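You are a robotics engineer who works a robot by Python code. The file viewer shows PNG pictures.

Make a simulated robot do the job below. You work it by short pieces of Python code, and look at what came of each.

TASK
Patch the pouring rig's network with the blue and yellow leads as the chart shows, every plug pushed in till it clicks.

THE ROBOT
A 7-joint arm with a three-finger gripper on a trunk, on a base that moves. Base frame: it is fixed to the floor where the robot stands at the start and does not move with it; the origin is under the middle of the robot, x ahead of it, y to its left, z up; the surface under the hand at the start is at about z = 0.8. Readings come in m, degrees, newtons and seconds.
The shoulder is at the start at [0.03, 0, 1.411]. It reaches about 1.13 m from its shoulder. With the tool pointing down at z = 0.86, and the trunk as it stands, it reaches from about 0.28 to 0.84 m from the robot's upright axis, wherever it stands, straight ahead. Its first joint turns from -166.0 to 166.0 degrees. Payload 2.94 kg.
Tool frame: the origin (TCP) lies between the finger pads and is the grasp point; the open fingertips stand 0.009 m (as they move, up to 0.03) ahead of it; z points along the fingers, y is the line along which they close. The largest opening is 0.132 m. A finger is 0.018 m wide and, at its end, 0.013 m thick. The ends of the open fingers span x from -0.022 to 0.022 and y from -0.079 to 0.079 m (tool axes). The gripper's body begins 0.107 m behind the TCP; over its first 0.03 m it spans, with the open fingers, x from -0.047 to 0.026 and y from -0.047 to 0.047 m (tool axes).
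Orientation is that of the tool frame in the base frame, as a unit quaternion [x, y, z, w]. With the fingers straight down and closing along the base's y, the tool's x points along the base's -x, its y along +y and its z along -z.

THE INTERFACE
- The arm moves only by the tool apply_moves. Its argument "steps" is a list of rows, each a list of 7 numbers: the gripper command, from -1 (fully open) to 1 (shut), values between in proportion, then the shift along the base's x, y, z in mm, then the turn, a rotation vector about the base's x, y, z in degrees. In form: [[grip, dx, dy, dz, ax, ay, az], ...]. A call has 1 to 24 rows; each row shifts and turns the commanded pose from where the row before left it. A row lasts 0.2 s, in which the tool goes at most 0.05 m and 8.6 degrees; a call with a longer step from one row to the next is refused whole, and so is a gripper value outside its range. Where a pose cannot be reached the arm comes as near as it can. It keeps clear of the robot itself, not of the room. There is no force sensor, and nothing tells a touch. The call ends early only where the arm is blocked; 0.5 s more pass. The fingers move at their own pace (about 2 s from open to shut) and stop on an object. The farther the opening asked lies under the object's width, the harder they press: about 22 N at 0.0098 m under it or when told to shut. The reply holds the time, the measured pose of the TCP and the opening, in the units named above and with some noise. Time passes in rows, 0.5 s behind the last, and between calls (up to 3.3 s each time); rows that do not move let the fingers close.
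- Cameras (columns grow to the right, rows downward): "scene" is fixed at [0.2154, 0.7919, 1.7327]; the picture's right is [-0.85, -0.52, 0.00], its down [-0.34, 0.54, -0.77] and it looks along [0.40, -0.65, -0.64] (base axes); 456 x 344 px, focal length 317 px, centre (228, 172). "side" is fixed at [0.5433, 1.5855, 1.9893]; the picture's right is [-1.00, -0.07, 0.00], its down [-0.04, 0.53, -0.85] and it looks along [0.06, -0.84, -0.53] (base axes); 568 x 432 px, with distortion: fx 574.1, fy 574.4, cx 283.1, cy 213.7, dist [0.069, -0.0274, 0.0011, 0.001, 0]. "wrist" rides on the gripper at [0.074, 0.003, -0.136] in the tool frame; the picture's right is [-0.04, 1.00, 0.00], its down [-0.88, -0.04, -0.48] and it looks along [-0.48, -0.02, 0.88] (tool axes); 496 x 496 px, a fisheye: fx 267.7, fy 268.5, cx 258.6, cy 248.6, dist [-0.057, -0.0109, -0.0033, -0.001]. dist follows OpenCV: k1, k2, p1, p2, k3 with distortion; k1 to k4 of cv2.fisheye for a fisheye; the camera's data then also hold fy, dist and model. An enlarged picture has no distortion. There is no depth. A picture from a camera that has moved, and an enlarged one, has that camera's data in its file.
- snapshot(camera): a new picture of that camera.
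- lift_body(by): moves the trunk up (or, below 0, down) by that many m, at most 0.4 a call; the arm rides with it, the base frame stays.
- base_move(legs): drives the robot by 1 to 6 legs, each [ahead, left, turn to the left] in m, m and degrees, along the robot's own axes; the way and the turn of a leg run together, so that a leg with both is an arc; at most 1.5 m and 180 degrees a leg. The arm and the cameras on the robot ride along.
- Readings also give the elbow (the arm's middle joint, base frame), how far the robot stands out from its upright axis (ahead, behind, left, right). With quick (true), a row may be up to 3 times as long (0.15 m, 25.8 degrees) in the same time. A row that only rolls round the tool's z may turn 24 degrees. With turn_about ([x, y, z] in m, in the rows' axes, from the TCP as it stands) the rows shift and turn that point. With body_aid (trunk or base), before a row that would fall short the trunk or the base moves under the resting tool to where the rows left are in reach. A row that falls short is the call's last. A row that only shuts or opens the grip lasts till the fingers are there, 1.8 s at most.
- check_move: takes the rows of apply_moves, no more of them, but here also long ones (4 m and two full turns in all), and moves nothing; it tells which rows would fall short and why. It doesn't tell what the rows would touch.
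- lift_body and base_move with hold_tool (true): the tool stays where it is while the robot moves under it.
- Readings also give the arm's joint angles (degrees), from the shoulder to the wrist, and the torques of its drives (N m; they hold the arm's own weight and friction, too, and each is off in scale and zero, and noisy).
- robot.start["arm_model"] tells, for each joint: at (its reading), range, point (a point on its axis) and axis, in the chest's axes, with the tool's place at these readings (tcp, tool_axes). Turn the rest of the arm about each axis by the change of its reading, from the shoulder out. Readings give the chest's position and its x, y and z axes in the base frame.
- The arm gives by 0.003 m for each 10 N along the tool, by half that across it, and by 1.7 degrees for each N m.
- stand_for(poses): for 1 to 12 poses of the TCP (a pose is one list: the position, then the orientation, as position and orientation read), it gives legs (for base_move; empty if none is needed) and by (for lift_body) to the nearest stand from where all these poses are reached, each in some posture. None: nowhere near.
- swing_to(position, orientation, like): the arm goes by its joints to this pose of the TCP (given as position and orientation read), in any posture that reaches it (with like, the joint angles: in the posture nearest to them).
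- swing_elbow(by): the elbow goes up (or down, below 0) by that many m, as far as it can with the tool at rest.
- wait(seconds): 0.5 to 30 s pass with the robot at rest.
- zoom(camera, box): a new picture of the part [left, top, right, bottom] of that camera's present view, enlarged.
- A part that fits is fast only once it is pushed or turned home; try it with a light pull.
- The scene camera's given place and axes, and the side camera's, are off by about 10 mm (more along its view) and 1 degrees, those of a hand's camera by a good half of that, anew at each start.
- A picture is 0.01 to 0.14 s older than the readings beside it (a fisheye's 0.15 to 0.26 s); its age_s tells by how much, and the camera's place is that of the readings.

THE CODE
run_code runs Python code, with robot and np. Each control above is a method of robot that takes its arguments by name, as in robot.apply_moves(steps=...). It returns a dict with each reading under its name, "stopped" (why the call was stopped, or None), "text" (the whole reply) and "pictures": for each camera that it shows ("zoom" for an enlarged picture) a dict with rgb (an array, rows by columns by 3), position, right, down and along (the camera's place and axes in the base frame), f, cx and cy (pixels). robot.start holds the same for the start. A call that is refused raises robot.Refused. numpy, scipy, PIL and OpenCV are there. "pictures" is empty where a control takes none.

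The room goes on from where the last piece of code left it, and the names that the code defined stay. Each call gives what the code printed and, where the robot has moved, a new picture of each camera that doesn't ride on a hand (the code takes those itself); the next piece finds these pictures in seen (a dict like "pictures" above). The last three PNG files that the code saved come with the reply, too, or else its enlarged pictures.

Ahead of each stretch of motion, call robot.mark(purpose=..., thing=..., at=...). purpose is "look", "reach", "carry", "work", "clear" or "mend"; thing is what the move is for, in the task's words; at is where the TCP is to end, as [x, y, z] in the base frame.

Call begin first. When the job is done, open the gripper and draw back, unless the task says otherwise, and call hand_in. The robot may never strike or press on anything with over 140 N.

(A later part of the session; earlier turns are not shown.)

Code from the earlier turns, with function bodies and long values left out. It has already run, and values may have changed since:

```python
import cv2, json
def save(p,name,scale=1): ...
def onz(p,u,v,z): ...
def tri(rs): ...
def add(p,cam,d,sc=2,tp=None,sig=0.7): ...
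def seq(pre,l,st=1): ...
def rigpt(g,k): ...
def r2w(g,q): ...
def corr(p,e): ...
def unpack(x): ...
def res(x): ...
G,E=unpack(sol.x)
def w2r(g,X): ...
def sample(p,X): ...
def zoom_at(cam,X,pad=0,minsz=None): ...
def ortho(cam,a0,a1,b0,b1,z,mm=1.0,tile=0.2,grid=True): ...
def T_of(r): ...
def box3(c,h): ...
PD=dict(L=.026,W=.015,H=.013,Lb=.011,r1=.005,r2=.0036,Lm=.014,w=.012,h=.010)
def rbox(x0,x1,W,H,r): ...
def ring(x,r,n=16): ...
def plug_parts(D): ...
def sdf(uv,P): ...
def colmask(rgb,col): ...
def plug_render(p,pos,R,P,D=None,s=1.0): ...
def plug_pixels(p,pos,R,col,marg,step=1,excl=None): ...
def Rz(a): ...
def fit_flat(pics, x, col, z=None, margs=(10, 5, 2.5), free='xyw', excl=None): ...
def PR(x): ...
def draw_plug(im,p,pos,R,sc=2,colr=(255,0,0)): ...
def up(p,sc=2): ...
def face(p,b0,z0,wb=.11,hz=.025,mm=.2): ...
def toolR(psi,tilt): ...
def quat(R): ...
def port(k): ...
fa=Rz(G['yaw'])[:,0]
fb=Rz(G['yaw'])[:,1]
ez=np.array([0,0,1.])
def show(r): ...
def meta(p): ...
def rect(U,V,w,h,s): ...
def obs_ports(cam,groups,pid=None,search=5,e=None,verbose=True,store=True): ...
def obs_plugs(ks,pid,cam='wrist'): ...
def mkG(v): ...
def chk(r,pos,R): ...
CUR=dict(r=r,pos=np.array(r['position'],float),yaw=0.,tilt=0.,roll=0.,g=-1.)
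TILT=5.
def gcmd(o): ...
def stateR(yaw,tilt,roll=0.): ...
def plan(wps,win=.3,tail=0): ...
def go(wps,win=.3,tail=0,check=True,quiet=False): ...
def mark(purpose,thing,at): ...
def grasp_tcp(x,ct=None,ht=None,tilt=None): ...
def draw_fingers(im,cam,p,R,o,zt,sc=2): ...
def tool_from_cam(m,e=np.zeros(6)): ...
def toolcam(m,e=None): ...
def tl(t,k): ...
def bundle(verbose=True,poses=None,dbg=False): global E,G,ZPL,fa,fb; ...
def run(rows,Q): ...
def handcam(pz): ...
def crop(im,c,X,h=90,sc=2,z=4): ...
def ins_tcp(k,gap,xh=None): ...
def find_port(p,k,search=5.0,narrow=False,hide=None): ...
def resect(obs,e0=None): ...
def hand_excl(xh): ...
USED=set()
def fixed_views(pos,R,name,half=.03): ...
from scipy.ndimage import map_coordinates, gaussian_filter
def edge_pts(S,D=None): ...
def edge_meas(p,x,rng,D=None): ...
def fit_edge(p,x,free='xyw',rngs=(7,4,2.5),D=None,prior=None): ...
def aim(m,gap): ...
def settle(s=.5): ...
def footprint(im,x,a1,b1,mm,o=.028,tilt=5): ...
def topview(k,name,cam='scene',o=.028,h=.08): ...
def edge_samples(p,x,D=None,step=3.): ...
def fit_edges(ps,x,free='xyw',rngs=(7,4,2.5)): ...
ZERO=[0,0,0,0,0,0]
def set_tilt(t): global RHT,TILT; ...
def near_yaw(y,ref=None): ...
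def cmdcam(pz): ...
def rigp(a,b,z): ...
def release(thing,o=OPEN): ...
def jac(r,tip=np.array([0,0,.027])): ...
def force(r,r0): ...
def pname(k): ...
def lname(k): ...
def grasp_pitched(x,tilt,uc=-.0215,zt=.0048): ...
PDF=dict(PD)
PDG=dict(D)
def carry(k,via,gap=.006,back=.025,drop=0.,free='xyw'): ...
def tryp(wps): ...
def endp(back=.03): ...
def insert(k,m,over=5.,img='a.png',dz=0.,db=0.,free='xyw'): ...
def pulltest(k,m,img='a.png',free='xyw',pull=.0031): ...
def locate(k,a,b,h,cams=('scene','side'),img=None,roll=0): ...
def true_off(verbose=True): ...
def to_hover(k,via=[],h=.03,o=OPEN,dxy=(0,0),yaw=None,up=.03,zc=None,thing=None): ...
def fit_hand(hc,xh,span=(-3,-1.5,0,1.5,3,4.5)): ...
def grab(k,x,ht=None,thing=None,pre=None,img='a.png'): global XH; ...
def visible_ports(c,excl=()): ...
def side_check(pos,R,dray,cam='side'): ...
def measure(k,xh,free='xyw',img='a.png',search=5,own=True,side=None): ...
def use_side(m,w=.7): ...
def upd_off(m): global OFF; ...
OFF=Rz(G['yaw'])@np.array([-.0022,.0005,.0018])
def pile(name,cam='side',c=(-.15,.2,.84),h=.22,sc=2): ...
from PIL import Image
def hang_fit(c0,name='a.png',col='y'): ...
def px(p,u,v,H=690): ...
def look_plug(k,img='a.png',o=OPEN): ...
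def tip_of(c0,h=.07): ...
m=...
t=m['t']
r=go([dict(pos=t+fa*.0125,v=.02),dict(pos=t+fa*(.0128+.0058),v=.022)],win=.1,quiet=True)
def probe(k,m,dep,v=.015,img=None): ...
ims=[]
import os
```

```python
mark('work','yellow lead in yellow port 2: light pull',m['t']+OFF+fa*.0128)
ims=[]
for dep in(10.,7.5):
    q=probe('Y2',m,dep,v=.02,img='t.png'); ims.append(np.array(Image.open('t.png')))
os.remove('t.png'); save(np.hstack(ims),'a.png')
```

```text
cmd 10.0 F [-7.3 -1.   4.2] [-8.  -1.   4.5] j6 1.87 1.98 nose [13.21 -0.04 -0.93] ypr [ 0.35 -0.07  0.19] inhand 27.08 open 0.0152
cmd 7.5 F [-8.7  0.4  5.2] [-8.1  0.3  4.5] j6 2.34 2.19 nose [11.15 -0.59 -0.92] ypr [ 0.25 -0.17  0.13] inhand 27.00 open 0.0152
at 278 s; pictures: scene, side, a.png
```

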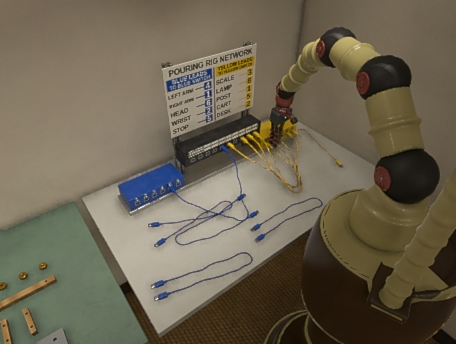

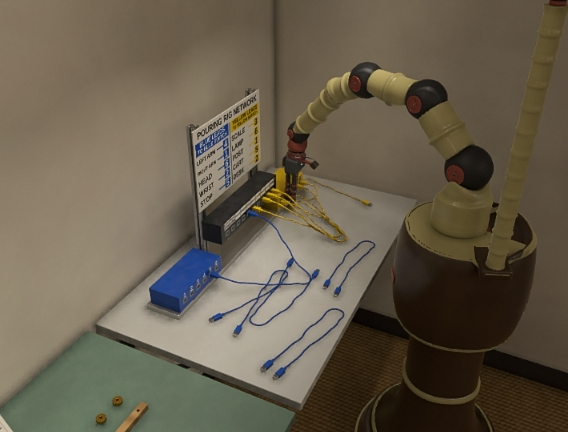

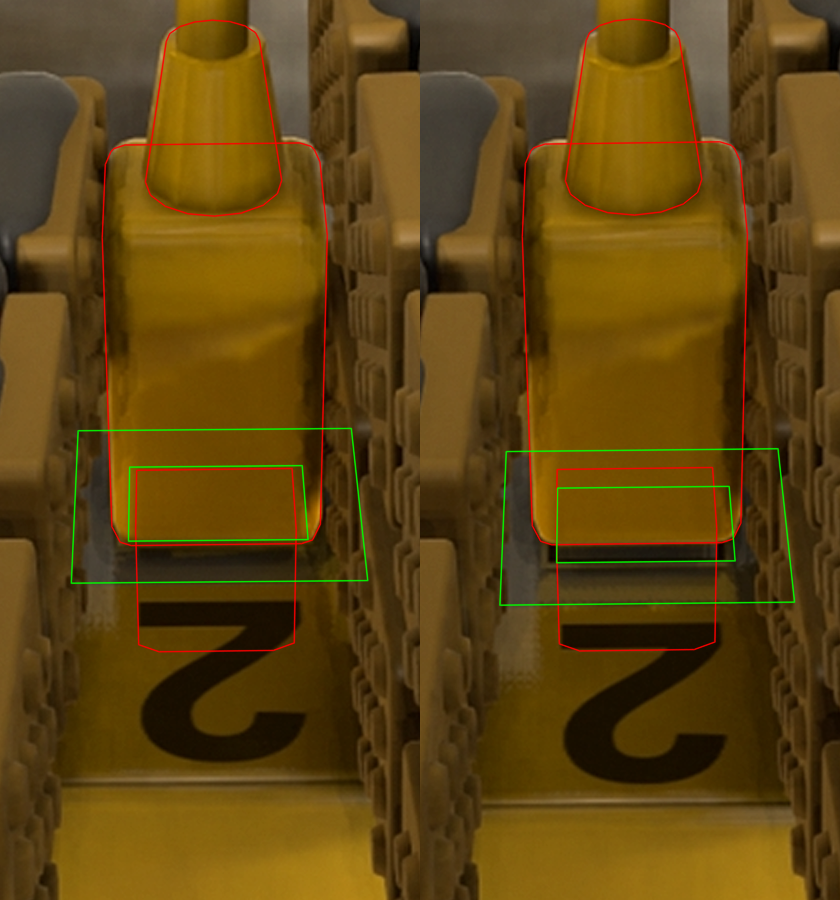

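```python
def gapview(keys,cam='side',name='a.png',ncol=3):
    o=[]
    for k in keys:
        c=port(k)-fa*.012; p=corr(zoom_at(cam,box3(c,.02),minsz=80 if cam=='side' else 70),E[cam]); im=up(p,4)
        im=crop(im,p,c,h=230,sc=4,z=1).copy(); cv2.putText(im,k,(10,30),0,1,(255,255,255),2); o.append(im)
    while len(o)%ncol: o.append(np.zeros_like(o[0]))
    save(np.vstack([np.hstack(o[i:i+ncol]) for i in range(0,len(o),ncol)]),name)
gapview(['B5','P5','P6','P8','P9','P10','Y1','Y5','Y6'])
gapview(['B5','P5','P6','P8','P9','P10','Y1','Y5','Y6'],'scene','b.png')
```

```text
at 278 s; pictures: a.png, b.png
```

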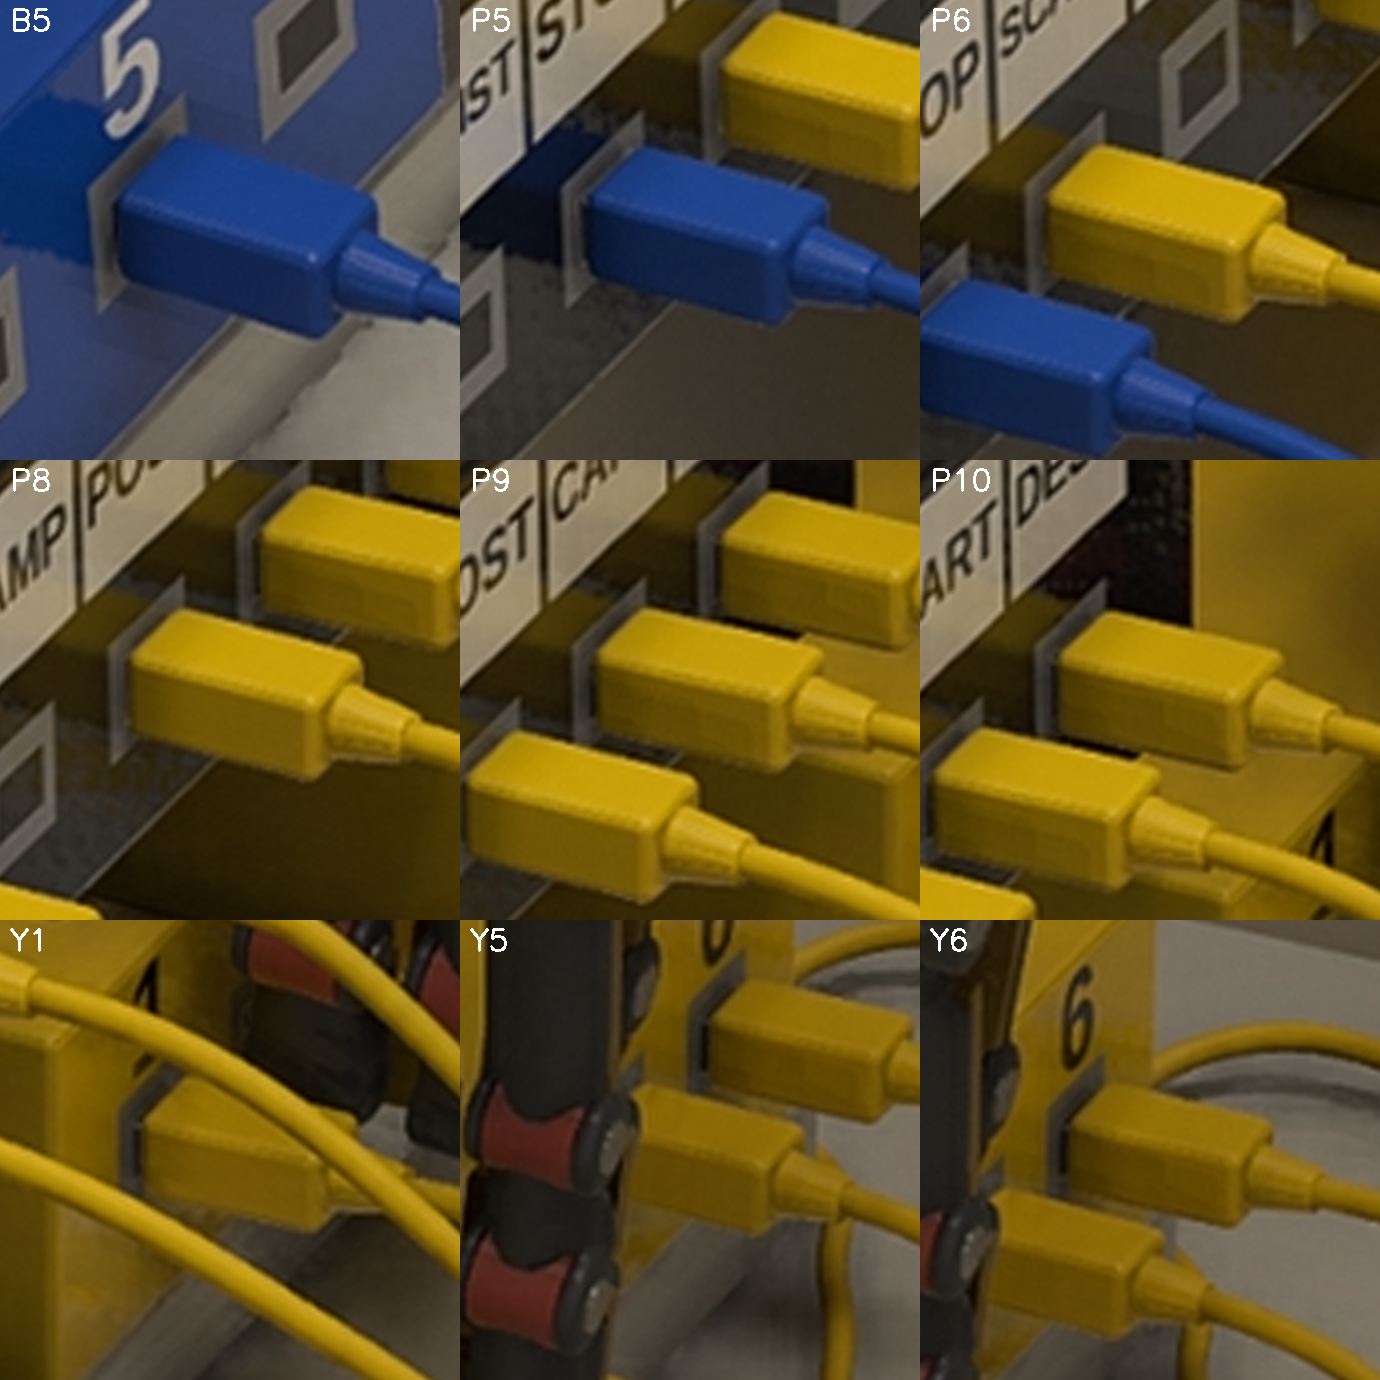

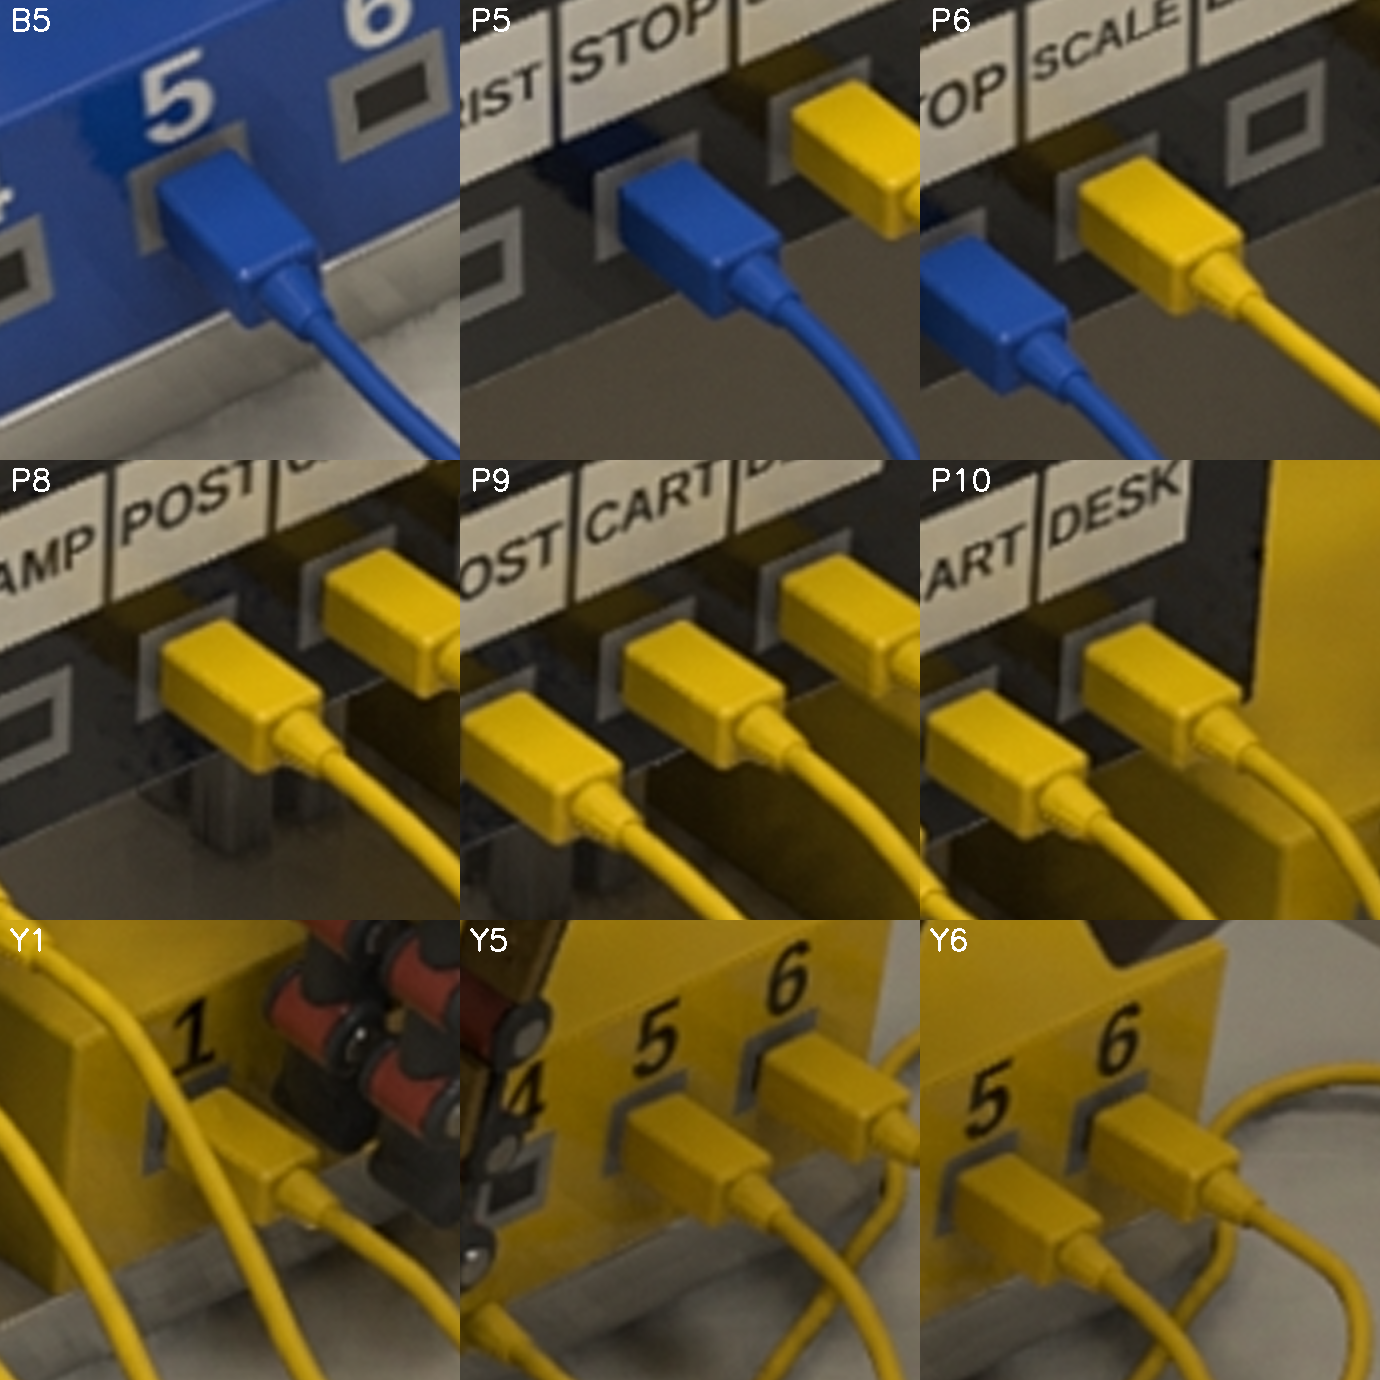

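```python
m['t']=m['t']+ez*.0004
mark('work','yellow lead in yellow port 2: press home',m['t']+OFF+fa*.0128)
r=go([dict(pos=m['t']+fa*.0208,v=.025)],win=.1,quiet=True); print('home',force(r,m['r0']).round(1))
mark('work','yellow lead in yellow port 2: light pull',m['t']+OFF+fa*.0128)
q=probe('Y2',m,11.8,v=.025,img='a.png')
```

```text
home [19.7  0.6 -2.1]
cmd 11.8 F [-1.4  1.9  5.2] [-3.8  1.5  5.6] j6 0.69 1.21 nose [12.93  0.22 -0.13] ypr [-0.06  0.18  0.12] inhand 27.03 open 0.0152
at 280 s; pictures: scene, side, a.png
```

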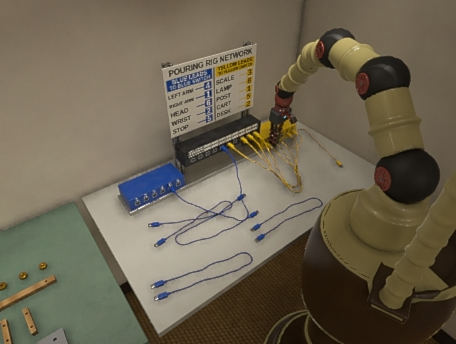

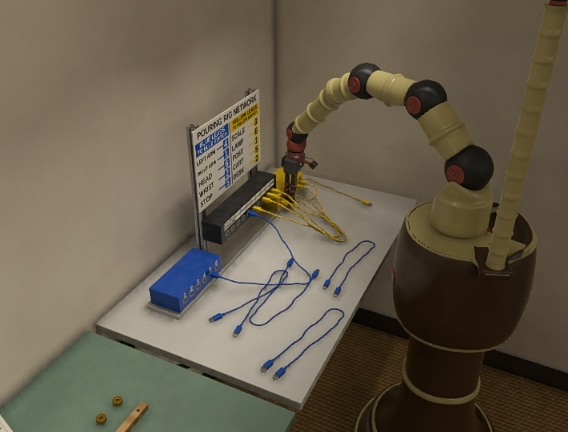

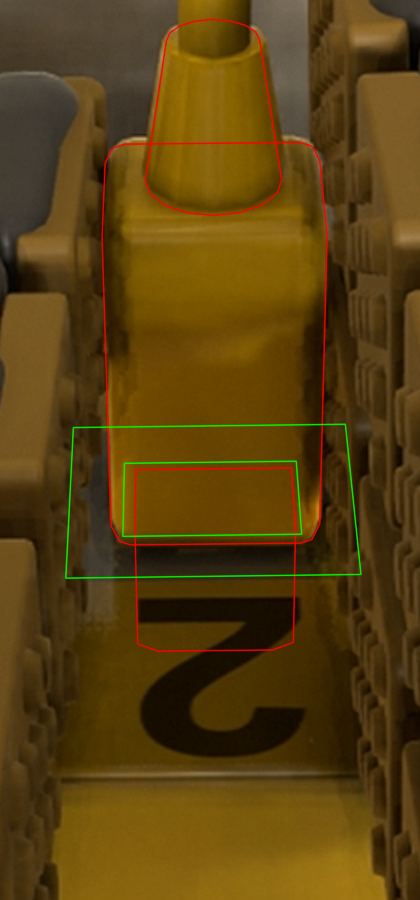

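```python
USED.add('Y2')
def gap1(k,cam='side'):
    c=port(k); p=corr(zoom_at(cam,box3(c-fa*.01,.02),minsz=80 if cam=='side' else 70),E[cam]); col='b' if lname(k).startswith('blue') else 'y'
    C=np.array(p['position']); s=np.arange(-7,7.01,.1); zz=np.arange(-3.5,3.6,.5)
    # frame's outer left edge, on the face
    X=c+fb*((10.5+s[None,:,None]*1.5)*1e-3)+ez*(zz[:,None,None]*1e-3); I=sample(p,X)[0].astype(float).mean(0)
    I=gaussian_filter(np.sqrt(I),(2,0)); g=np.linalg.norm(np.gradient(I,axis=0),axis=1); w=np.abs(s*1.5)<2.2; i=np.argmax(g*w); j=slice(i-6,i+7); ww=np.clip(g[j]-.5*g[i],0,None); eb=(s[j]*ww).sum()/ww.sum()*1.5
    d=c-C; ea=eb*(d@fa)/-(d@fb)   # the same image shift, as a shift along a
    # plug's front and rear edges, on its left side
    X=c+fb*.0072+fa*(s[None,:,None]*1e-3)+ez*(zz[:,None,None]*1e-3); I=sample(p,X)[0].astype(float).mean(0)
    M=(I[:,2]-I[:,0]) if col=='b' else (I[:,0]-I[:,2]); hi=M[(s>-5)&(s<-3.5)].mean(); w=(s>-3.5)&(s<2.6); lo=M[w].min()
    i=np.nonzero(w&(M<(hi+lo)/2))[0][0]; f=s[i-1]+.1*(M[i-1]-(hi+lo)/2)/(M[i-1]-M[i])
    x=np.r_[c,G['yaw'],0,0]; x[0:3]-=fa*.0005; PD.update(PDG)
    try: x,e=fit_edges([p],x,'xz',rngs=(4,2.5))
    finally: PD.update(PDF)
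    return round(ea-f,2),round(ea,2),round(f,2)
for k in['B5','P5','P6','P8','P9','P10','Y1','Y5','Y6']:
    o=[]
    for cam in('side','scene'):
        try: o.append(gap1(k,cam))
        except Exception as e: o.append(str(e)[:30])
    print(k,o)
```

```text
B5 [(np.float64(1.45), np.float64(0.15), np.float64(-1.3)), (np.float64(1.39), np.float64(-0.26), np.float64(-1.65))]
P5 [(np.float64(1.91), np.float64(0.34), np.float64(-1.57)), (np.float64(2.13), np.float64(0.6), np.float64(-1.52))]
P6 [(np.float64(1.54), np.float64(0.17), np.float64(-1.37)), (np.float64(1.95), np.float64(0.55), np.float64(-1.4))]
P8 [(np.float64(1.62), np.float64(0.36), np.float64(-1.26)), (np.float64(1.97), np.float64(0.25), np.float64(-1.71))]
P9 [(np.float64(2.05), np.float64(0.14), np.float64(-1.91)), (np.float64(2.31), np.float64(0.26), np.float64(-2.06))]
P10 [(np.float64(2.15), np.float64(0.1), np.float64(-2.05)), (np.float64(2.13), np.float64(0.23), np.float64(-1.9))]
Y1 [(np.float64(2.47), np.float64(0.45), np.float64(-2.02)), (np.float64(2.32), np.float64(0.32), np.float64(-2.0))]
Y5 [(np.float64(3.17), np.float64(1.16), np.float64(-2.02)), (np.float64(1.31), np.float64(0.11), np.float64(-1.19))]
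Y6 [(np.float64(2.09), np.float64(0.1), np.float64(-1.98)), (np.float64(2.08), np.float64(-0.1), np.float64(-2.18))]
at 280 s; pictures: 2104_zoom.png, 2106_zoom.png, 2108_zoom.png
```

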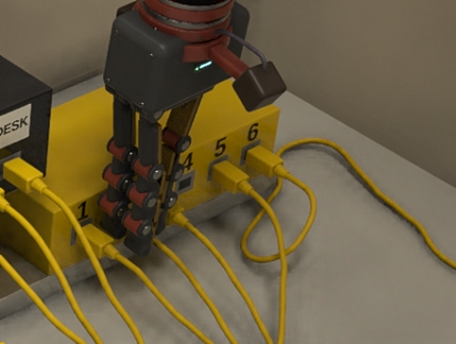

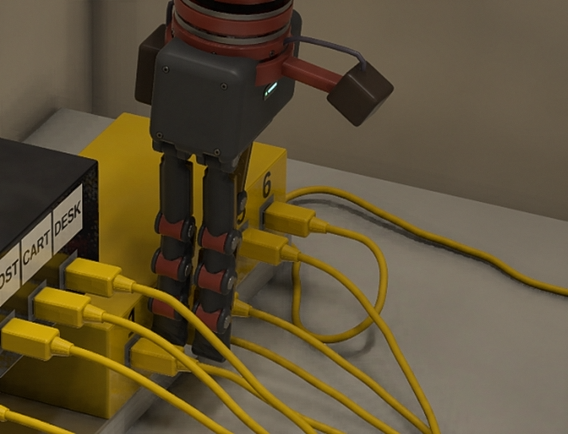

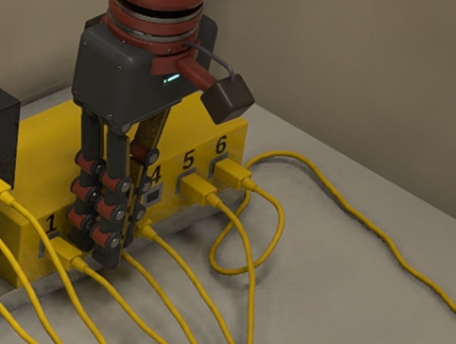

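```python
USED.discard('Y2')
mark('mend','yellow lead: draw clear of yellow port 2 and press home again',m['t']+OFF-fa*.006)
r=go([dict(pos=m['t']-fa*.009,v=.03)],win=.1,quiet=True); settle(); print(force(CUR['r'],m['r0']).round(1))
m=measure('Y2',m['x'])
```

```text
[0.7 0.6 0.1]
Y2: ports ['Y4', 'Y2'] res 0.1 own [-0.1   0.07] q0.31 | in hand [ 26.5   -0.65 -25.47] [-1.8  0.   0. ] e0.55
  nose-port(a,b,z) [-10.02  -0.75   1.2 ] ypr [0.01 0.13 0.14] true-cmd [-4.2 -1.6  2.6]
  side view: along the ray 1.5 mm (contrast 1.21) -> [ 0.96  0.02 -1.15]
at 282 s; pictures: scene, side, b.png, a.png
```

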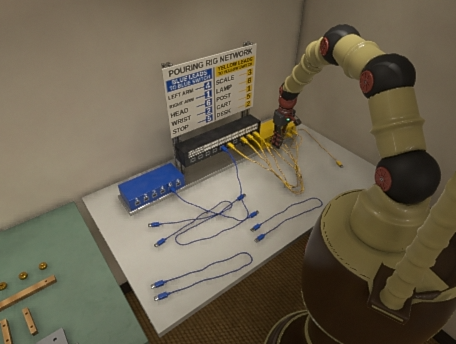

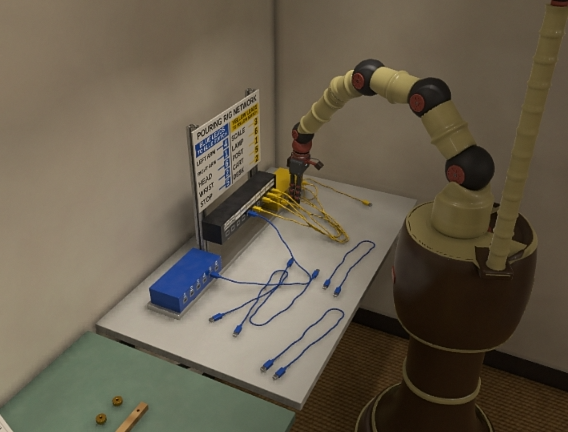

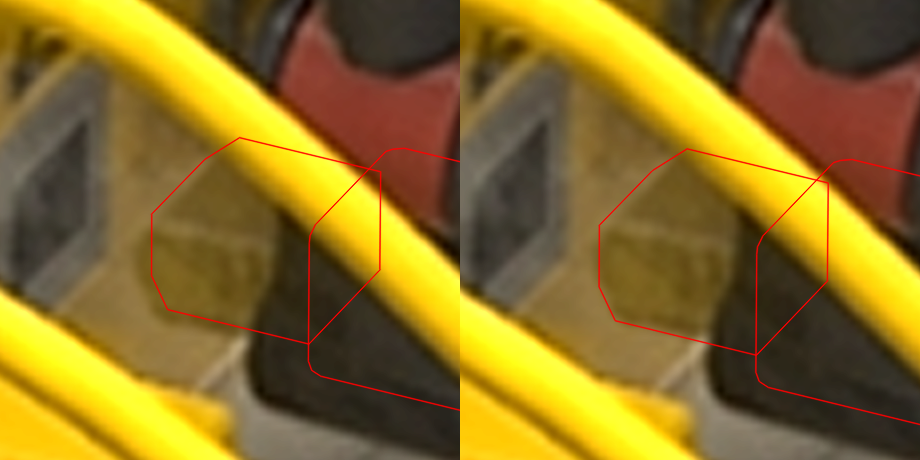

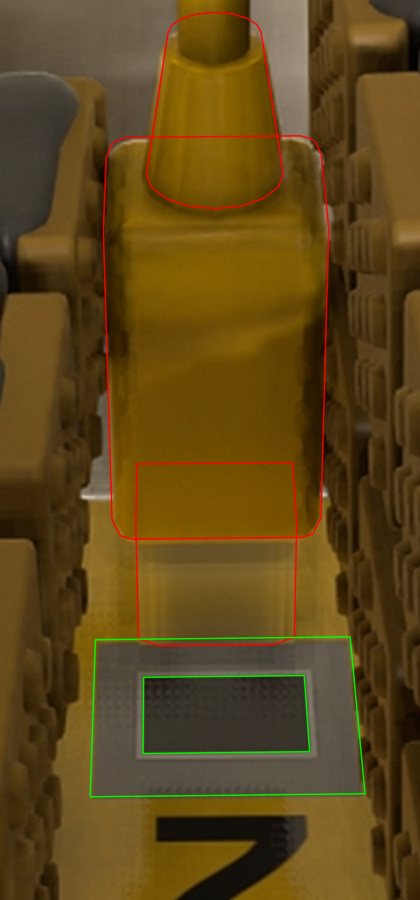

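```python
def insert(k,m,over=7.5,img='a.png',dz=0.,db=0.,free='xyw',pull=.0053):
    r0=CUR['r']; t,yaw=aim(m,0); t=t+ez*dz*1e-3+fb*db*1e-3; what=f'{lname(k)} into {pname(k)}'; gap=-m['dn'][0]*1e-3
    m['t']=t; m['r0']=r0; m['off']=Rz(G['yaw']).T@(m['tp']-CUR['pos'])*1e3
    mark('work',what,t+OFF+fa*PD['Lm'])
    r=go([dict(pos=t-fa*min(gap,.002),yaw=yaw,v=.02),dict(pos=t+fa*.0055,v=.02)],win=.1,quiet=True); F=force(r,r0); print('entering',F.round(1))
    if F[0]>9: settle(); print('HIGH FORCE',force(CUR['r'],r0).round(1)); q=measure(k,m['x'],own=False,free=free); q['ok']=False; return q
    r=go([dict(pos=t+fa*(.0128+over*1e-3),v=.024)],win=.1,quiet=True); F1=force(r,r0); print('home',F1.round(1),r['joint torques'][5])
    mark('work',f'{lname(k)} in {pname(k)}: light pull',t+OFF+fa*.0128)
    return probe(k,m,12.8-pull*1e3,v=.03,img=img)
use_side(m,.9); m2=insert('Y2',m,pull=.0058)
```

```text
entering [3.2 0.6 0.8]
home [13.9  2.5 -1.4] -3.22
cmd 7.0 F [-10.1  -0.3   6.1] [-9.8 -0.7  5.4] j6 2.48 2.38 nose [12.71 -0.64 -1.47] ypr [-0.06 -0.28  0.17] inhand 27.60 open 0.0152
at 285 s; pictures: scene, side, a.png
```

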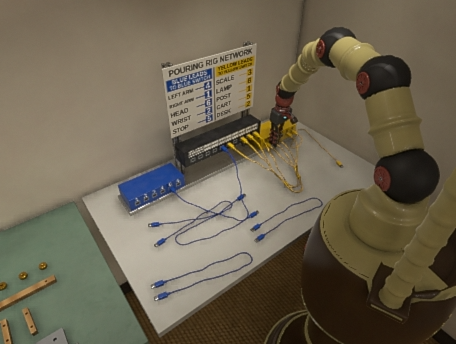

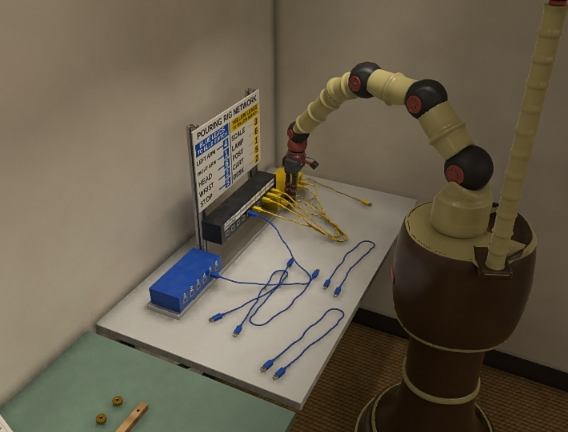

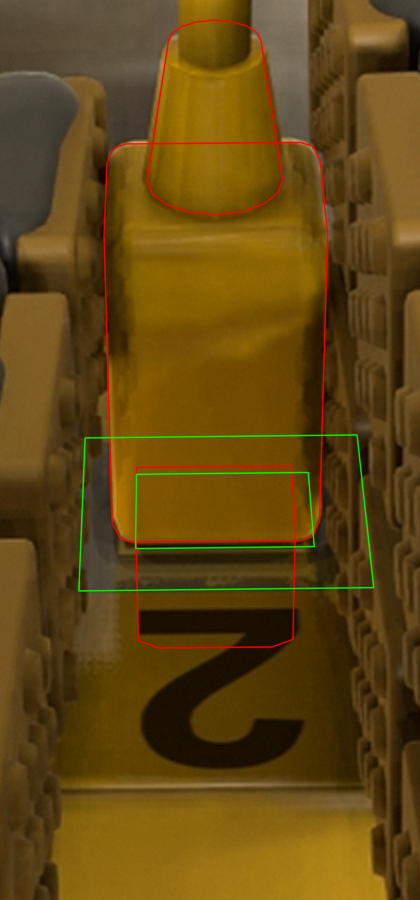

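```python
print(w2r(G,CUR['pos']),w2r(G,m['t']))
q=probe('Y2',m,5.,v=.02,img='a.png')
```

```text
[-0.0289 -0.2749  0.8725] [-0.0359 -0.2749  0.8725]
cmd 5.0 F [-10.9  -0.9   5.2] [-3.8 -0.7  2.4] j6 2.66 0.92 nose [ 7.57 -0.29 -0.21] ypr [ 0.01 -0.02  0.15] inhand 27.67 open 0.0152
at 287 s; pictures: scene, side, a.png
```

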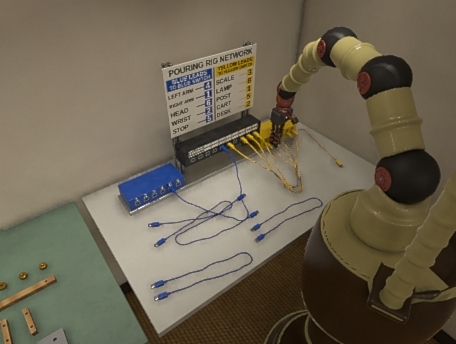

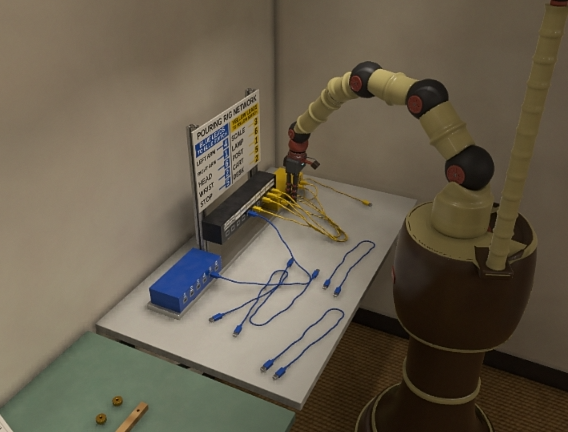

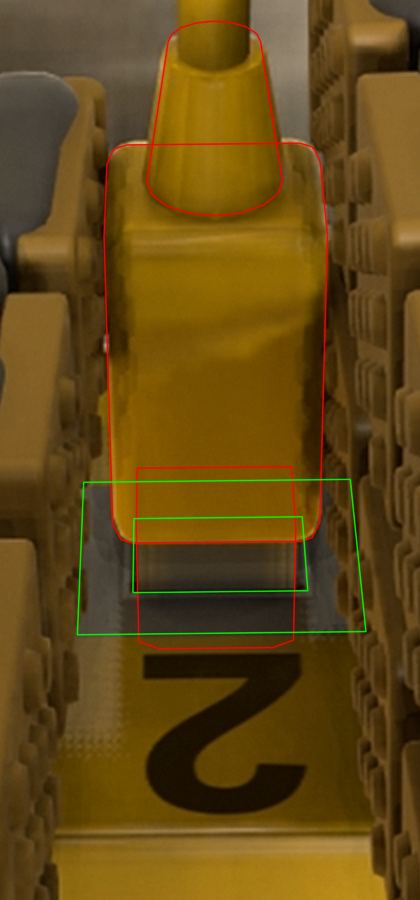

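```python
mark('work','yellow lead in yellow port 2: press home',m['t']+OFF+fa*.0128)
m['t']=m['t']+ez*.0005
r=go([dict(pos=m['t']+fa*.0205,v=.025)],win=.1,quiet=True); print('home',force(r,m['r0']).round(1),r['joint torques'][5])
mark('work','yellow lead in yellow port 2: light pull',m['t']+OFF+fa*.0128)
q=probe('Y2',m,11.,v=.03,img='a.png')
```

```text
home [16.8  1.3 -2. ] -4.17
cmd 11.0 F [-1.6  2.3  4.7] [-4.4  2.2  5.5] j6 0.71 1.35 nose [13.38 -0.08 -1.79] ypr [-0.22  0.16  0.04] inhand 27.24 open 0.0152
at 289 s; pictures: scene, side, a.png
```

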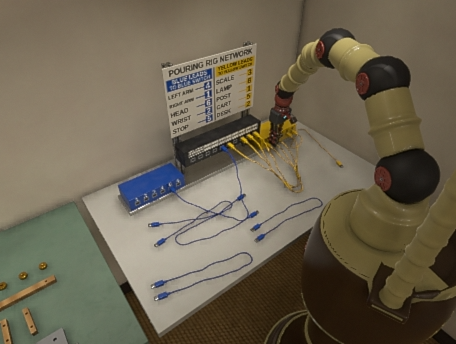

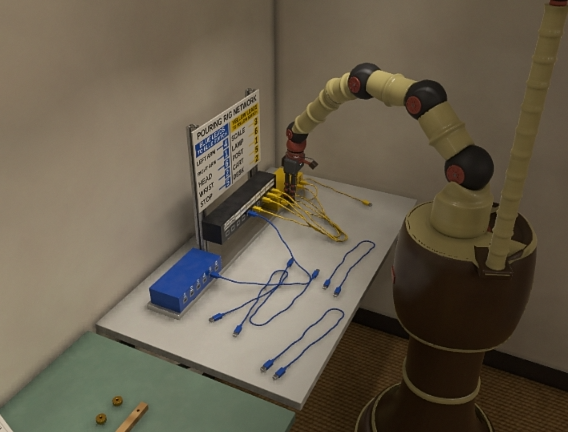

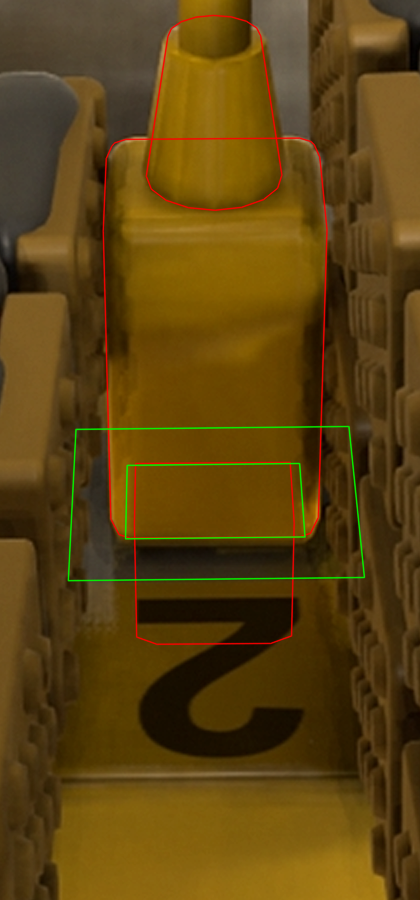

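```python
USED.add('Y2')
def regrip(k,off,via=[],up=.021,o=.024,gap=.0007):
    g=port(k)-fa*(gap+.0283)+ez*.0261; mark('reach',f'{lname(k)} in {pname(k)}',g); gc=g-Rz(G['yaw'])@np.array(off)*1e-3; yaw=G['yaw']+.012
    rows,Q=plan([dict(pos=CUR['pos']+ez*up-fa*.003,v=.09)]+via+[dict(pos=gc+ez*up-fa*.003,yaw=yaw,tilt=TILT,g=gcmd(o),v=.14),dict(pos=gc,v=.06)],win=.15)
    assert len(rows)<24
    r=run(rows+[[1.]+ZERO],Q)
    m=measure(k,np.array([.0283,-.0004,-.0261,-.012,0,0]),own=False); m['r0']=CUR['r']; m['t']=CUR['pos']-fa*(.0132-gap); return m
release('yellow lead',.024)
m=regrip('Y1',(-3.4,-.8,2.5))
```

```text
released 0.0243 289.6 [-0.4, -33.87, -33.82, -12.77, 0.13, 0.04, -0.08]
[6 rows] t=291.7 rig=[-0.028  -0.2404  0.873 ] meas-cmd=[-2.4 -0.9  1. ] open=0.0151 tq=[-0.9, -33.98, -34.1, -13.02, 0.17, 0.18, 0.06] stop=None
Y1: ports ['Y4'] res 0.0 own [0. 0.] q9.00 | in hand [ 28.29  -0.7  -26.1 ] [-1.7  0.   0. ] e0.47
  nose-port(a,b,z) [11.65 -0.34 -2.19] ypr [-0.68  0.44  0.12] true-cmd [-3.6 -0.9  0.6]
at 292 s; pictures: scene, side, a.png
```

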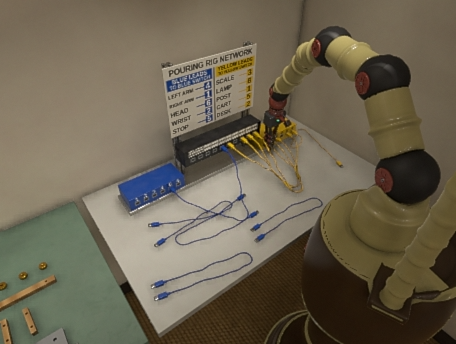

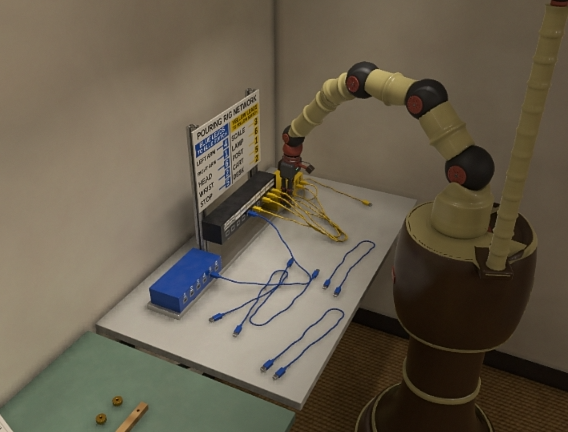

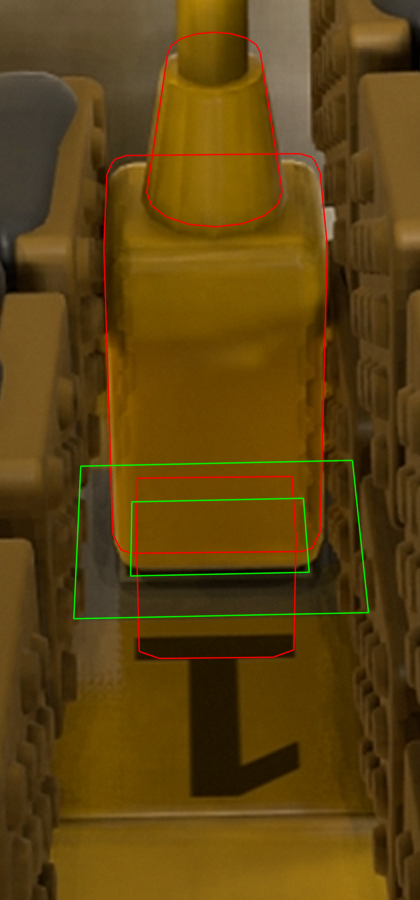

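```python
m['x'][:3]=[.0283,-.0007,-.0241]
mark('work','yellow lead in yellow port 1: light pull',m['t']+OFF+fa*.0128)
q=probe('Y1',m,12.5-5.5,v=.02,img='a.png')
```

```text
cmd 7.0 F [-8.4 -2.5  1.9] [-8.3 -1.5  2.2] j6 2.06 2.22 nose [ 9.83 -1.01 -0.54] ypr [-0.16  0.16  0.12] inhand 28.00 open 0.0151
at 293 s; pictures: scene, side, a.png
```

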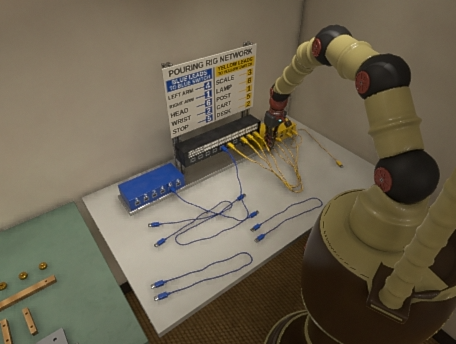

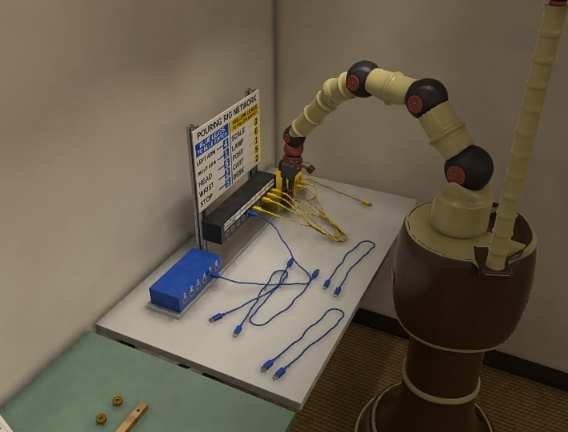

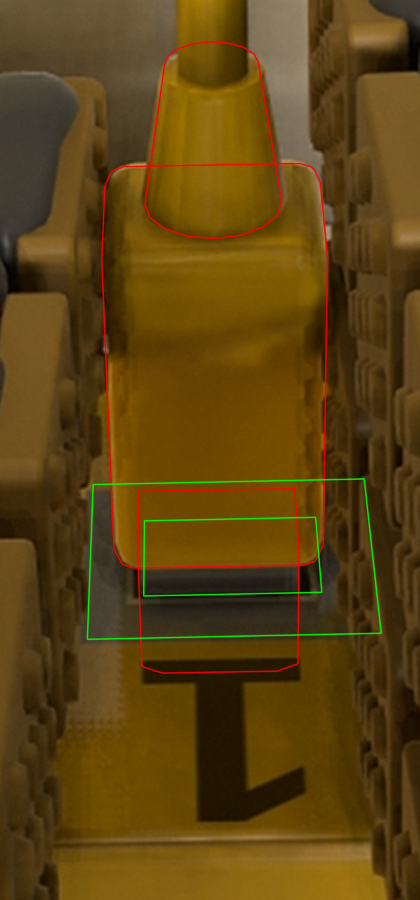

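```python
mark('work','yellow lead in yellow port 1: press home',m['t']+OFF+fa*.0128)
r=go([dict(pos=m['t']+fa*.0245,v=.028)],win=.1,quiet=True); print('home',force(r,m['r0']).round(1),r['joint torques'][5])
mark('work','yellow lead in yellow port 1: light pull',m['t']+OFF+fa*.0128)
q=probe('Y1',m,12.,v=.03,img='a.png')
for k in ['Y2','Y3','Y5','Y6']:
    try: print(k,gap1(k,'scene'))
    except Exception as e: print(k,e)
```

```text
home [22.2  1.3 -5. ] -5.55
cmd 12.0 F [-5.5  1.3  3.6] [-4.7  0.8  2.9] j6 1.77 1.45 nose [12.98 -0.37 -0.37] ypr [-0.8   0.32  0.08] inhand 27.82 open 0.0151
Y2 (np.float64(3.6), np.float64(0.81), np.float64(-2.79))
Y3 (np.float64(1.83), np.float64(-0.0), np.float64(-1.83))
Y5 (np.float64(1.29), np.float64(0.12), np.float64(-1.18))
Y6 (np.float64(2.15), np.float64(-0.02), np.float64(-2.18))
at 296 s; pictures: scene, side, a.png
```

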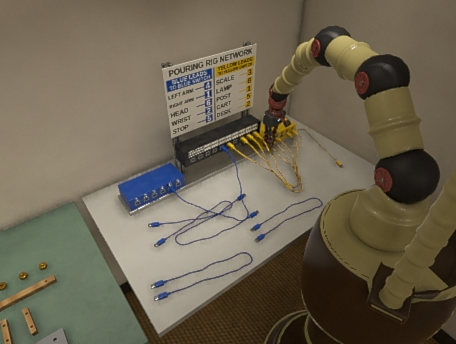

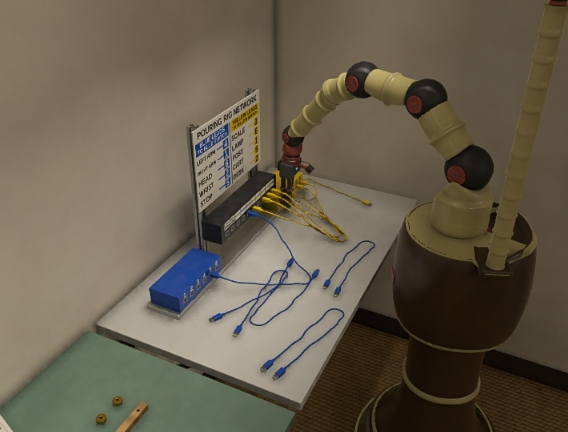

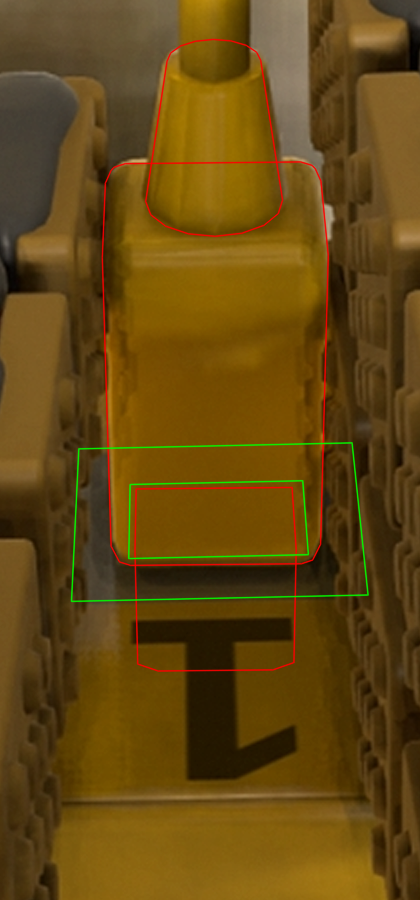

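```python
def presshome(k,m,cmd=20.5,back=12.,img='a.png'):
    mark('work',f'{lname(k)} in {pname(k)}: press home',m['t']+OFF+fa*.0128)
    r=go([dict(pos=m['t']+fa*cmd*1e-3,v=.028)],win=.1,quiet=True); print('home',force(r,m['r0']).round(1),r['joint torques'][5])
    mark('work',f'{lname(k)} in {pname(k)}: light pull',m['t']+OFF+fa*.0128)
    return probe(k,m,back,v=.03,img=img)
release('yellow lead',.024)
m=regrip('Y3',(-3.6,-1.,1.2))
if .014<CUR['r']['opening']<.0165: q=presshome('Y3',m)
```

```text
released 0.0237 297.1 [-0.14, -33.78, -33.28, -12.2, 0.09, -0.01, -0.02]
[8 rows] t=299.5 rig=[-0.0279 -0.313   0.8735] meas-cmd=[-2.4 -1.7  0.2] open=0.0151 tq=[-0.85, -33.93, -34.61, -13.68, 0.06, 0.11, 0.04] stop=None
Traceback (most recent call last):
  File "code114", line 7, in regrip
    m=measure(k,np.array([.0283,-.0004,-.0261,-.012,0,0]),own=False); m['r0']=CUR['r']; m['t']=CUR['pos']-fa*(.0132-gap); return m
  File "code57", line 33, in measure
    e,rs=resect(obs); tp,tR=tool_from_cam(pz,e); RH=tR@RHT.T
         ~~~~~~^^^^^
  File "code25", line 27, in resect
    s=least_squares(f,np.zeros(6),x_scale=.001,loss='soft_l1',f_scale=2); return s.x,s.fun[:-6]
  File "code25", line 26, in f
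    return np.r_[np.concatenate(r),e/np.array([.0015]*3+[.003]*3)]
                 ~~~~~~~~~~~~~~^^^
ValueError: need at least one array to concatenate
at 300 s; pictures: scene, side, 2195_zoom.png, 2198_zoom.png
```

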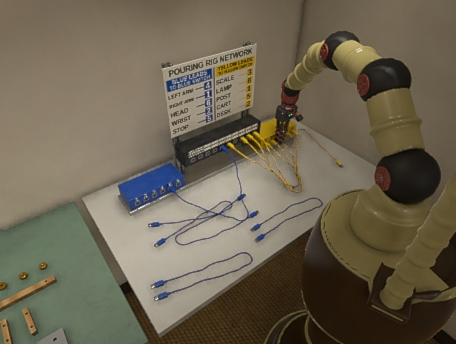

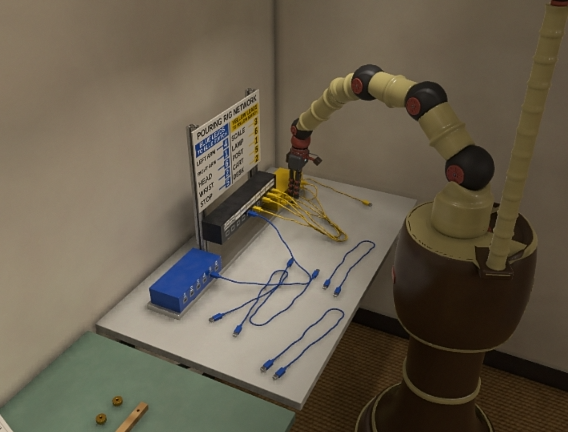

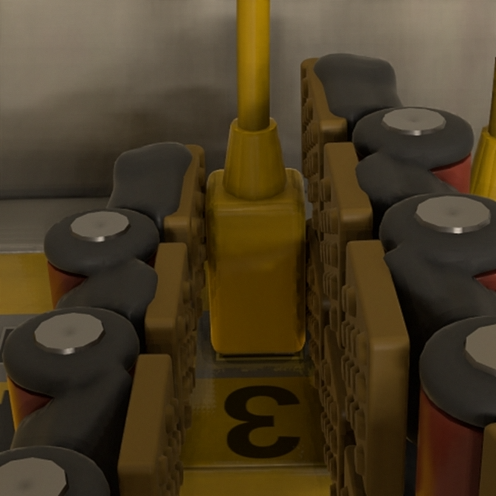

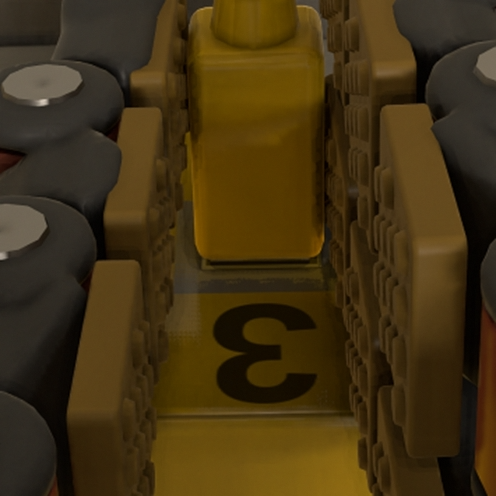

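```python
_resect=resect
def resect(obs):
    return _resect(obs) if len(obs) else (np.zeros(6),np.zeros(1))
def wview(): 
    p=robot.zoom(camera='wrist',box=[210,210,310,310])['pictures']['zoom']; return np.clip(up(p)*1.5,0,255).astype(np.uint8)[40:940,300:720]
def regrip(k,off,via=[],up=.021,o=.024,gap=.0007):
    g=port(k)-fa*(gap+.0283)+ez*.0261; mark('reach',f'{lname(k)} in {pname(k)}',g); gc=g-Rz(G['yaw'])@np.array(off)*1e-3; yaw=G['yaw']+.012
    rows,Q=plan([dict(pos=CUR['pos']+ez*up-fa*.003,v=.09)]+via+[dict(pos=gc+ez*up-fa*.003,yaw=yaw,tilt=TILT,g=gcmd(o),v=.14),dict(pos=gc,v=.06)],win=.15)
    assert len(rows)<24
    r=run(rows+[[1.]+ZERO],Q)
    return dict(r0=CUR['r'],t=CUR['pos']-fa*(.0132-gap))
def presshome(k,m,cmd=20.5,back=11.8):
    i0=wview(); mark('work',f'{lname(k)} in {pname(k)}: press home',m['t']+OFF+fa*.0128)
    r=go([dict(pos=m['t']+fa*cmd*1e-3,v=.028)],win=.1,quiet=True); print(k,'home',force(r,m['r0']).round(1),r['joint torques'][5])
    mark('work',f'{lname(k)} in {pname(k)}: light pull',m['t']+OFF+fa*.0128)
    r=go([dict(pos=m['t']+fa*back*1e-3,v=.03)],win=.1,quiet=True); settle(); print('pull',force(CUR['r'],m['r0']).round(1),CUR['r']['joint torques'][5])
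    return np.hstack([i0,wview()])
m=dict(r0=CUR['r'],t=CUR['pos']-fa*.0125)
save(presshome('Y3',m),'a.png')
```

```text
Y3 home [12.2  1.6 -2.5] -2.77
pull [-5.9  0.9  2.8] 1.65
at 301 s; pictures: scene, side, a.png
```

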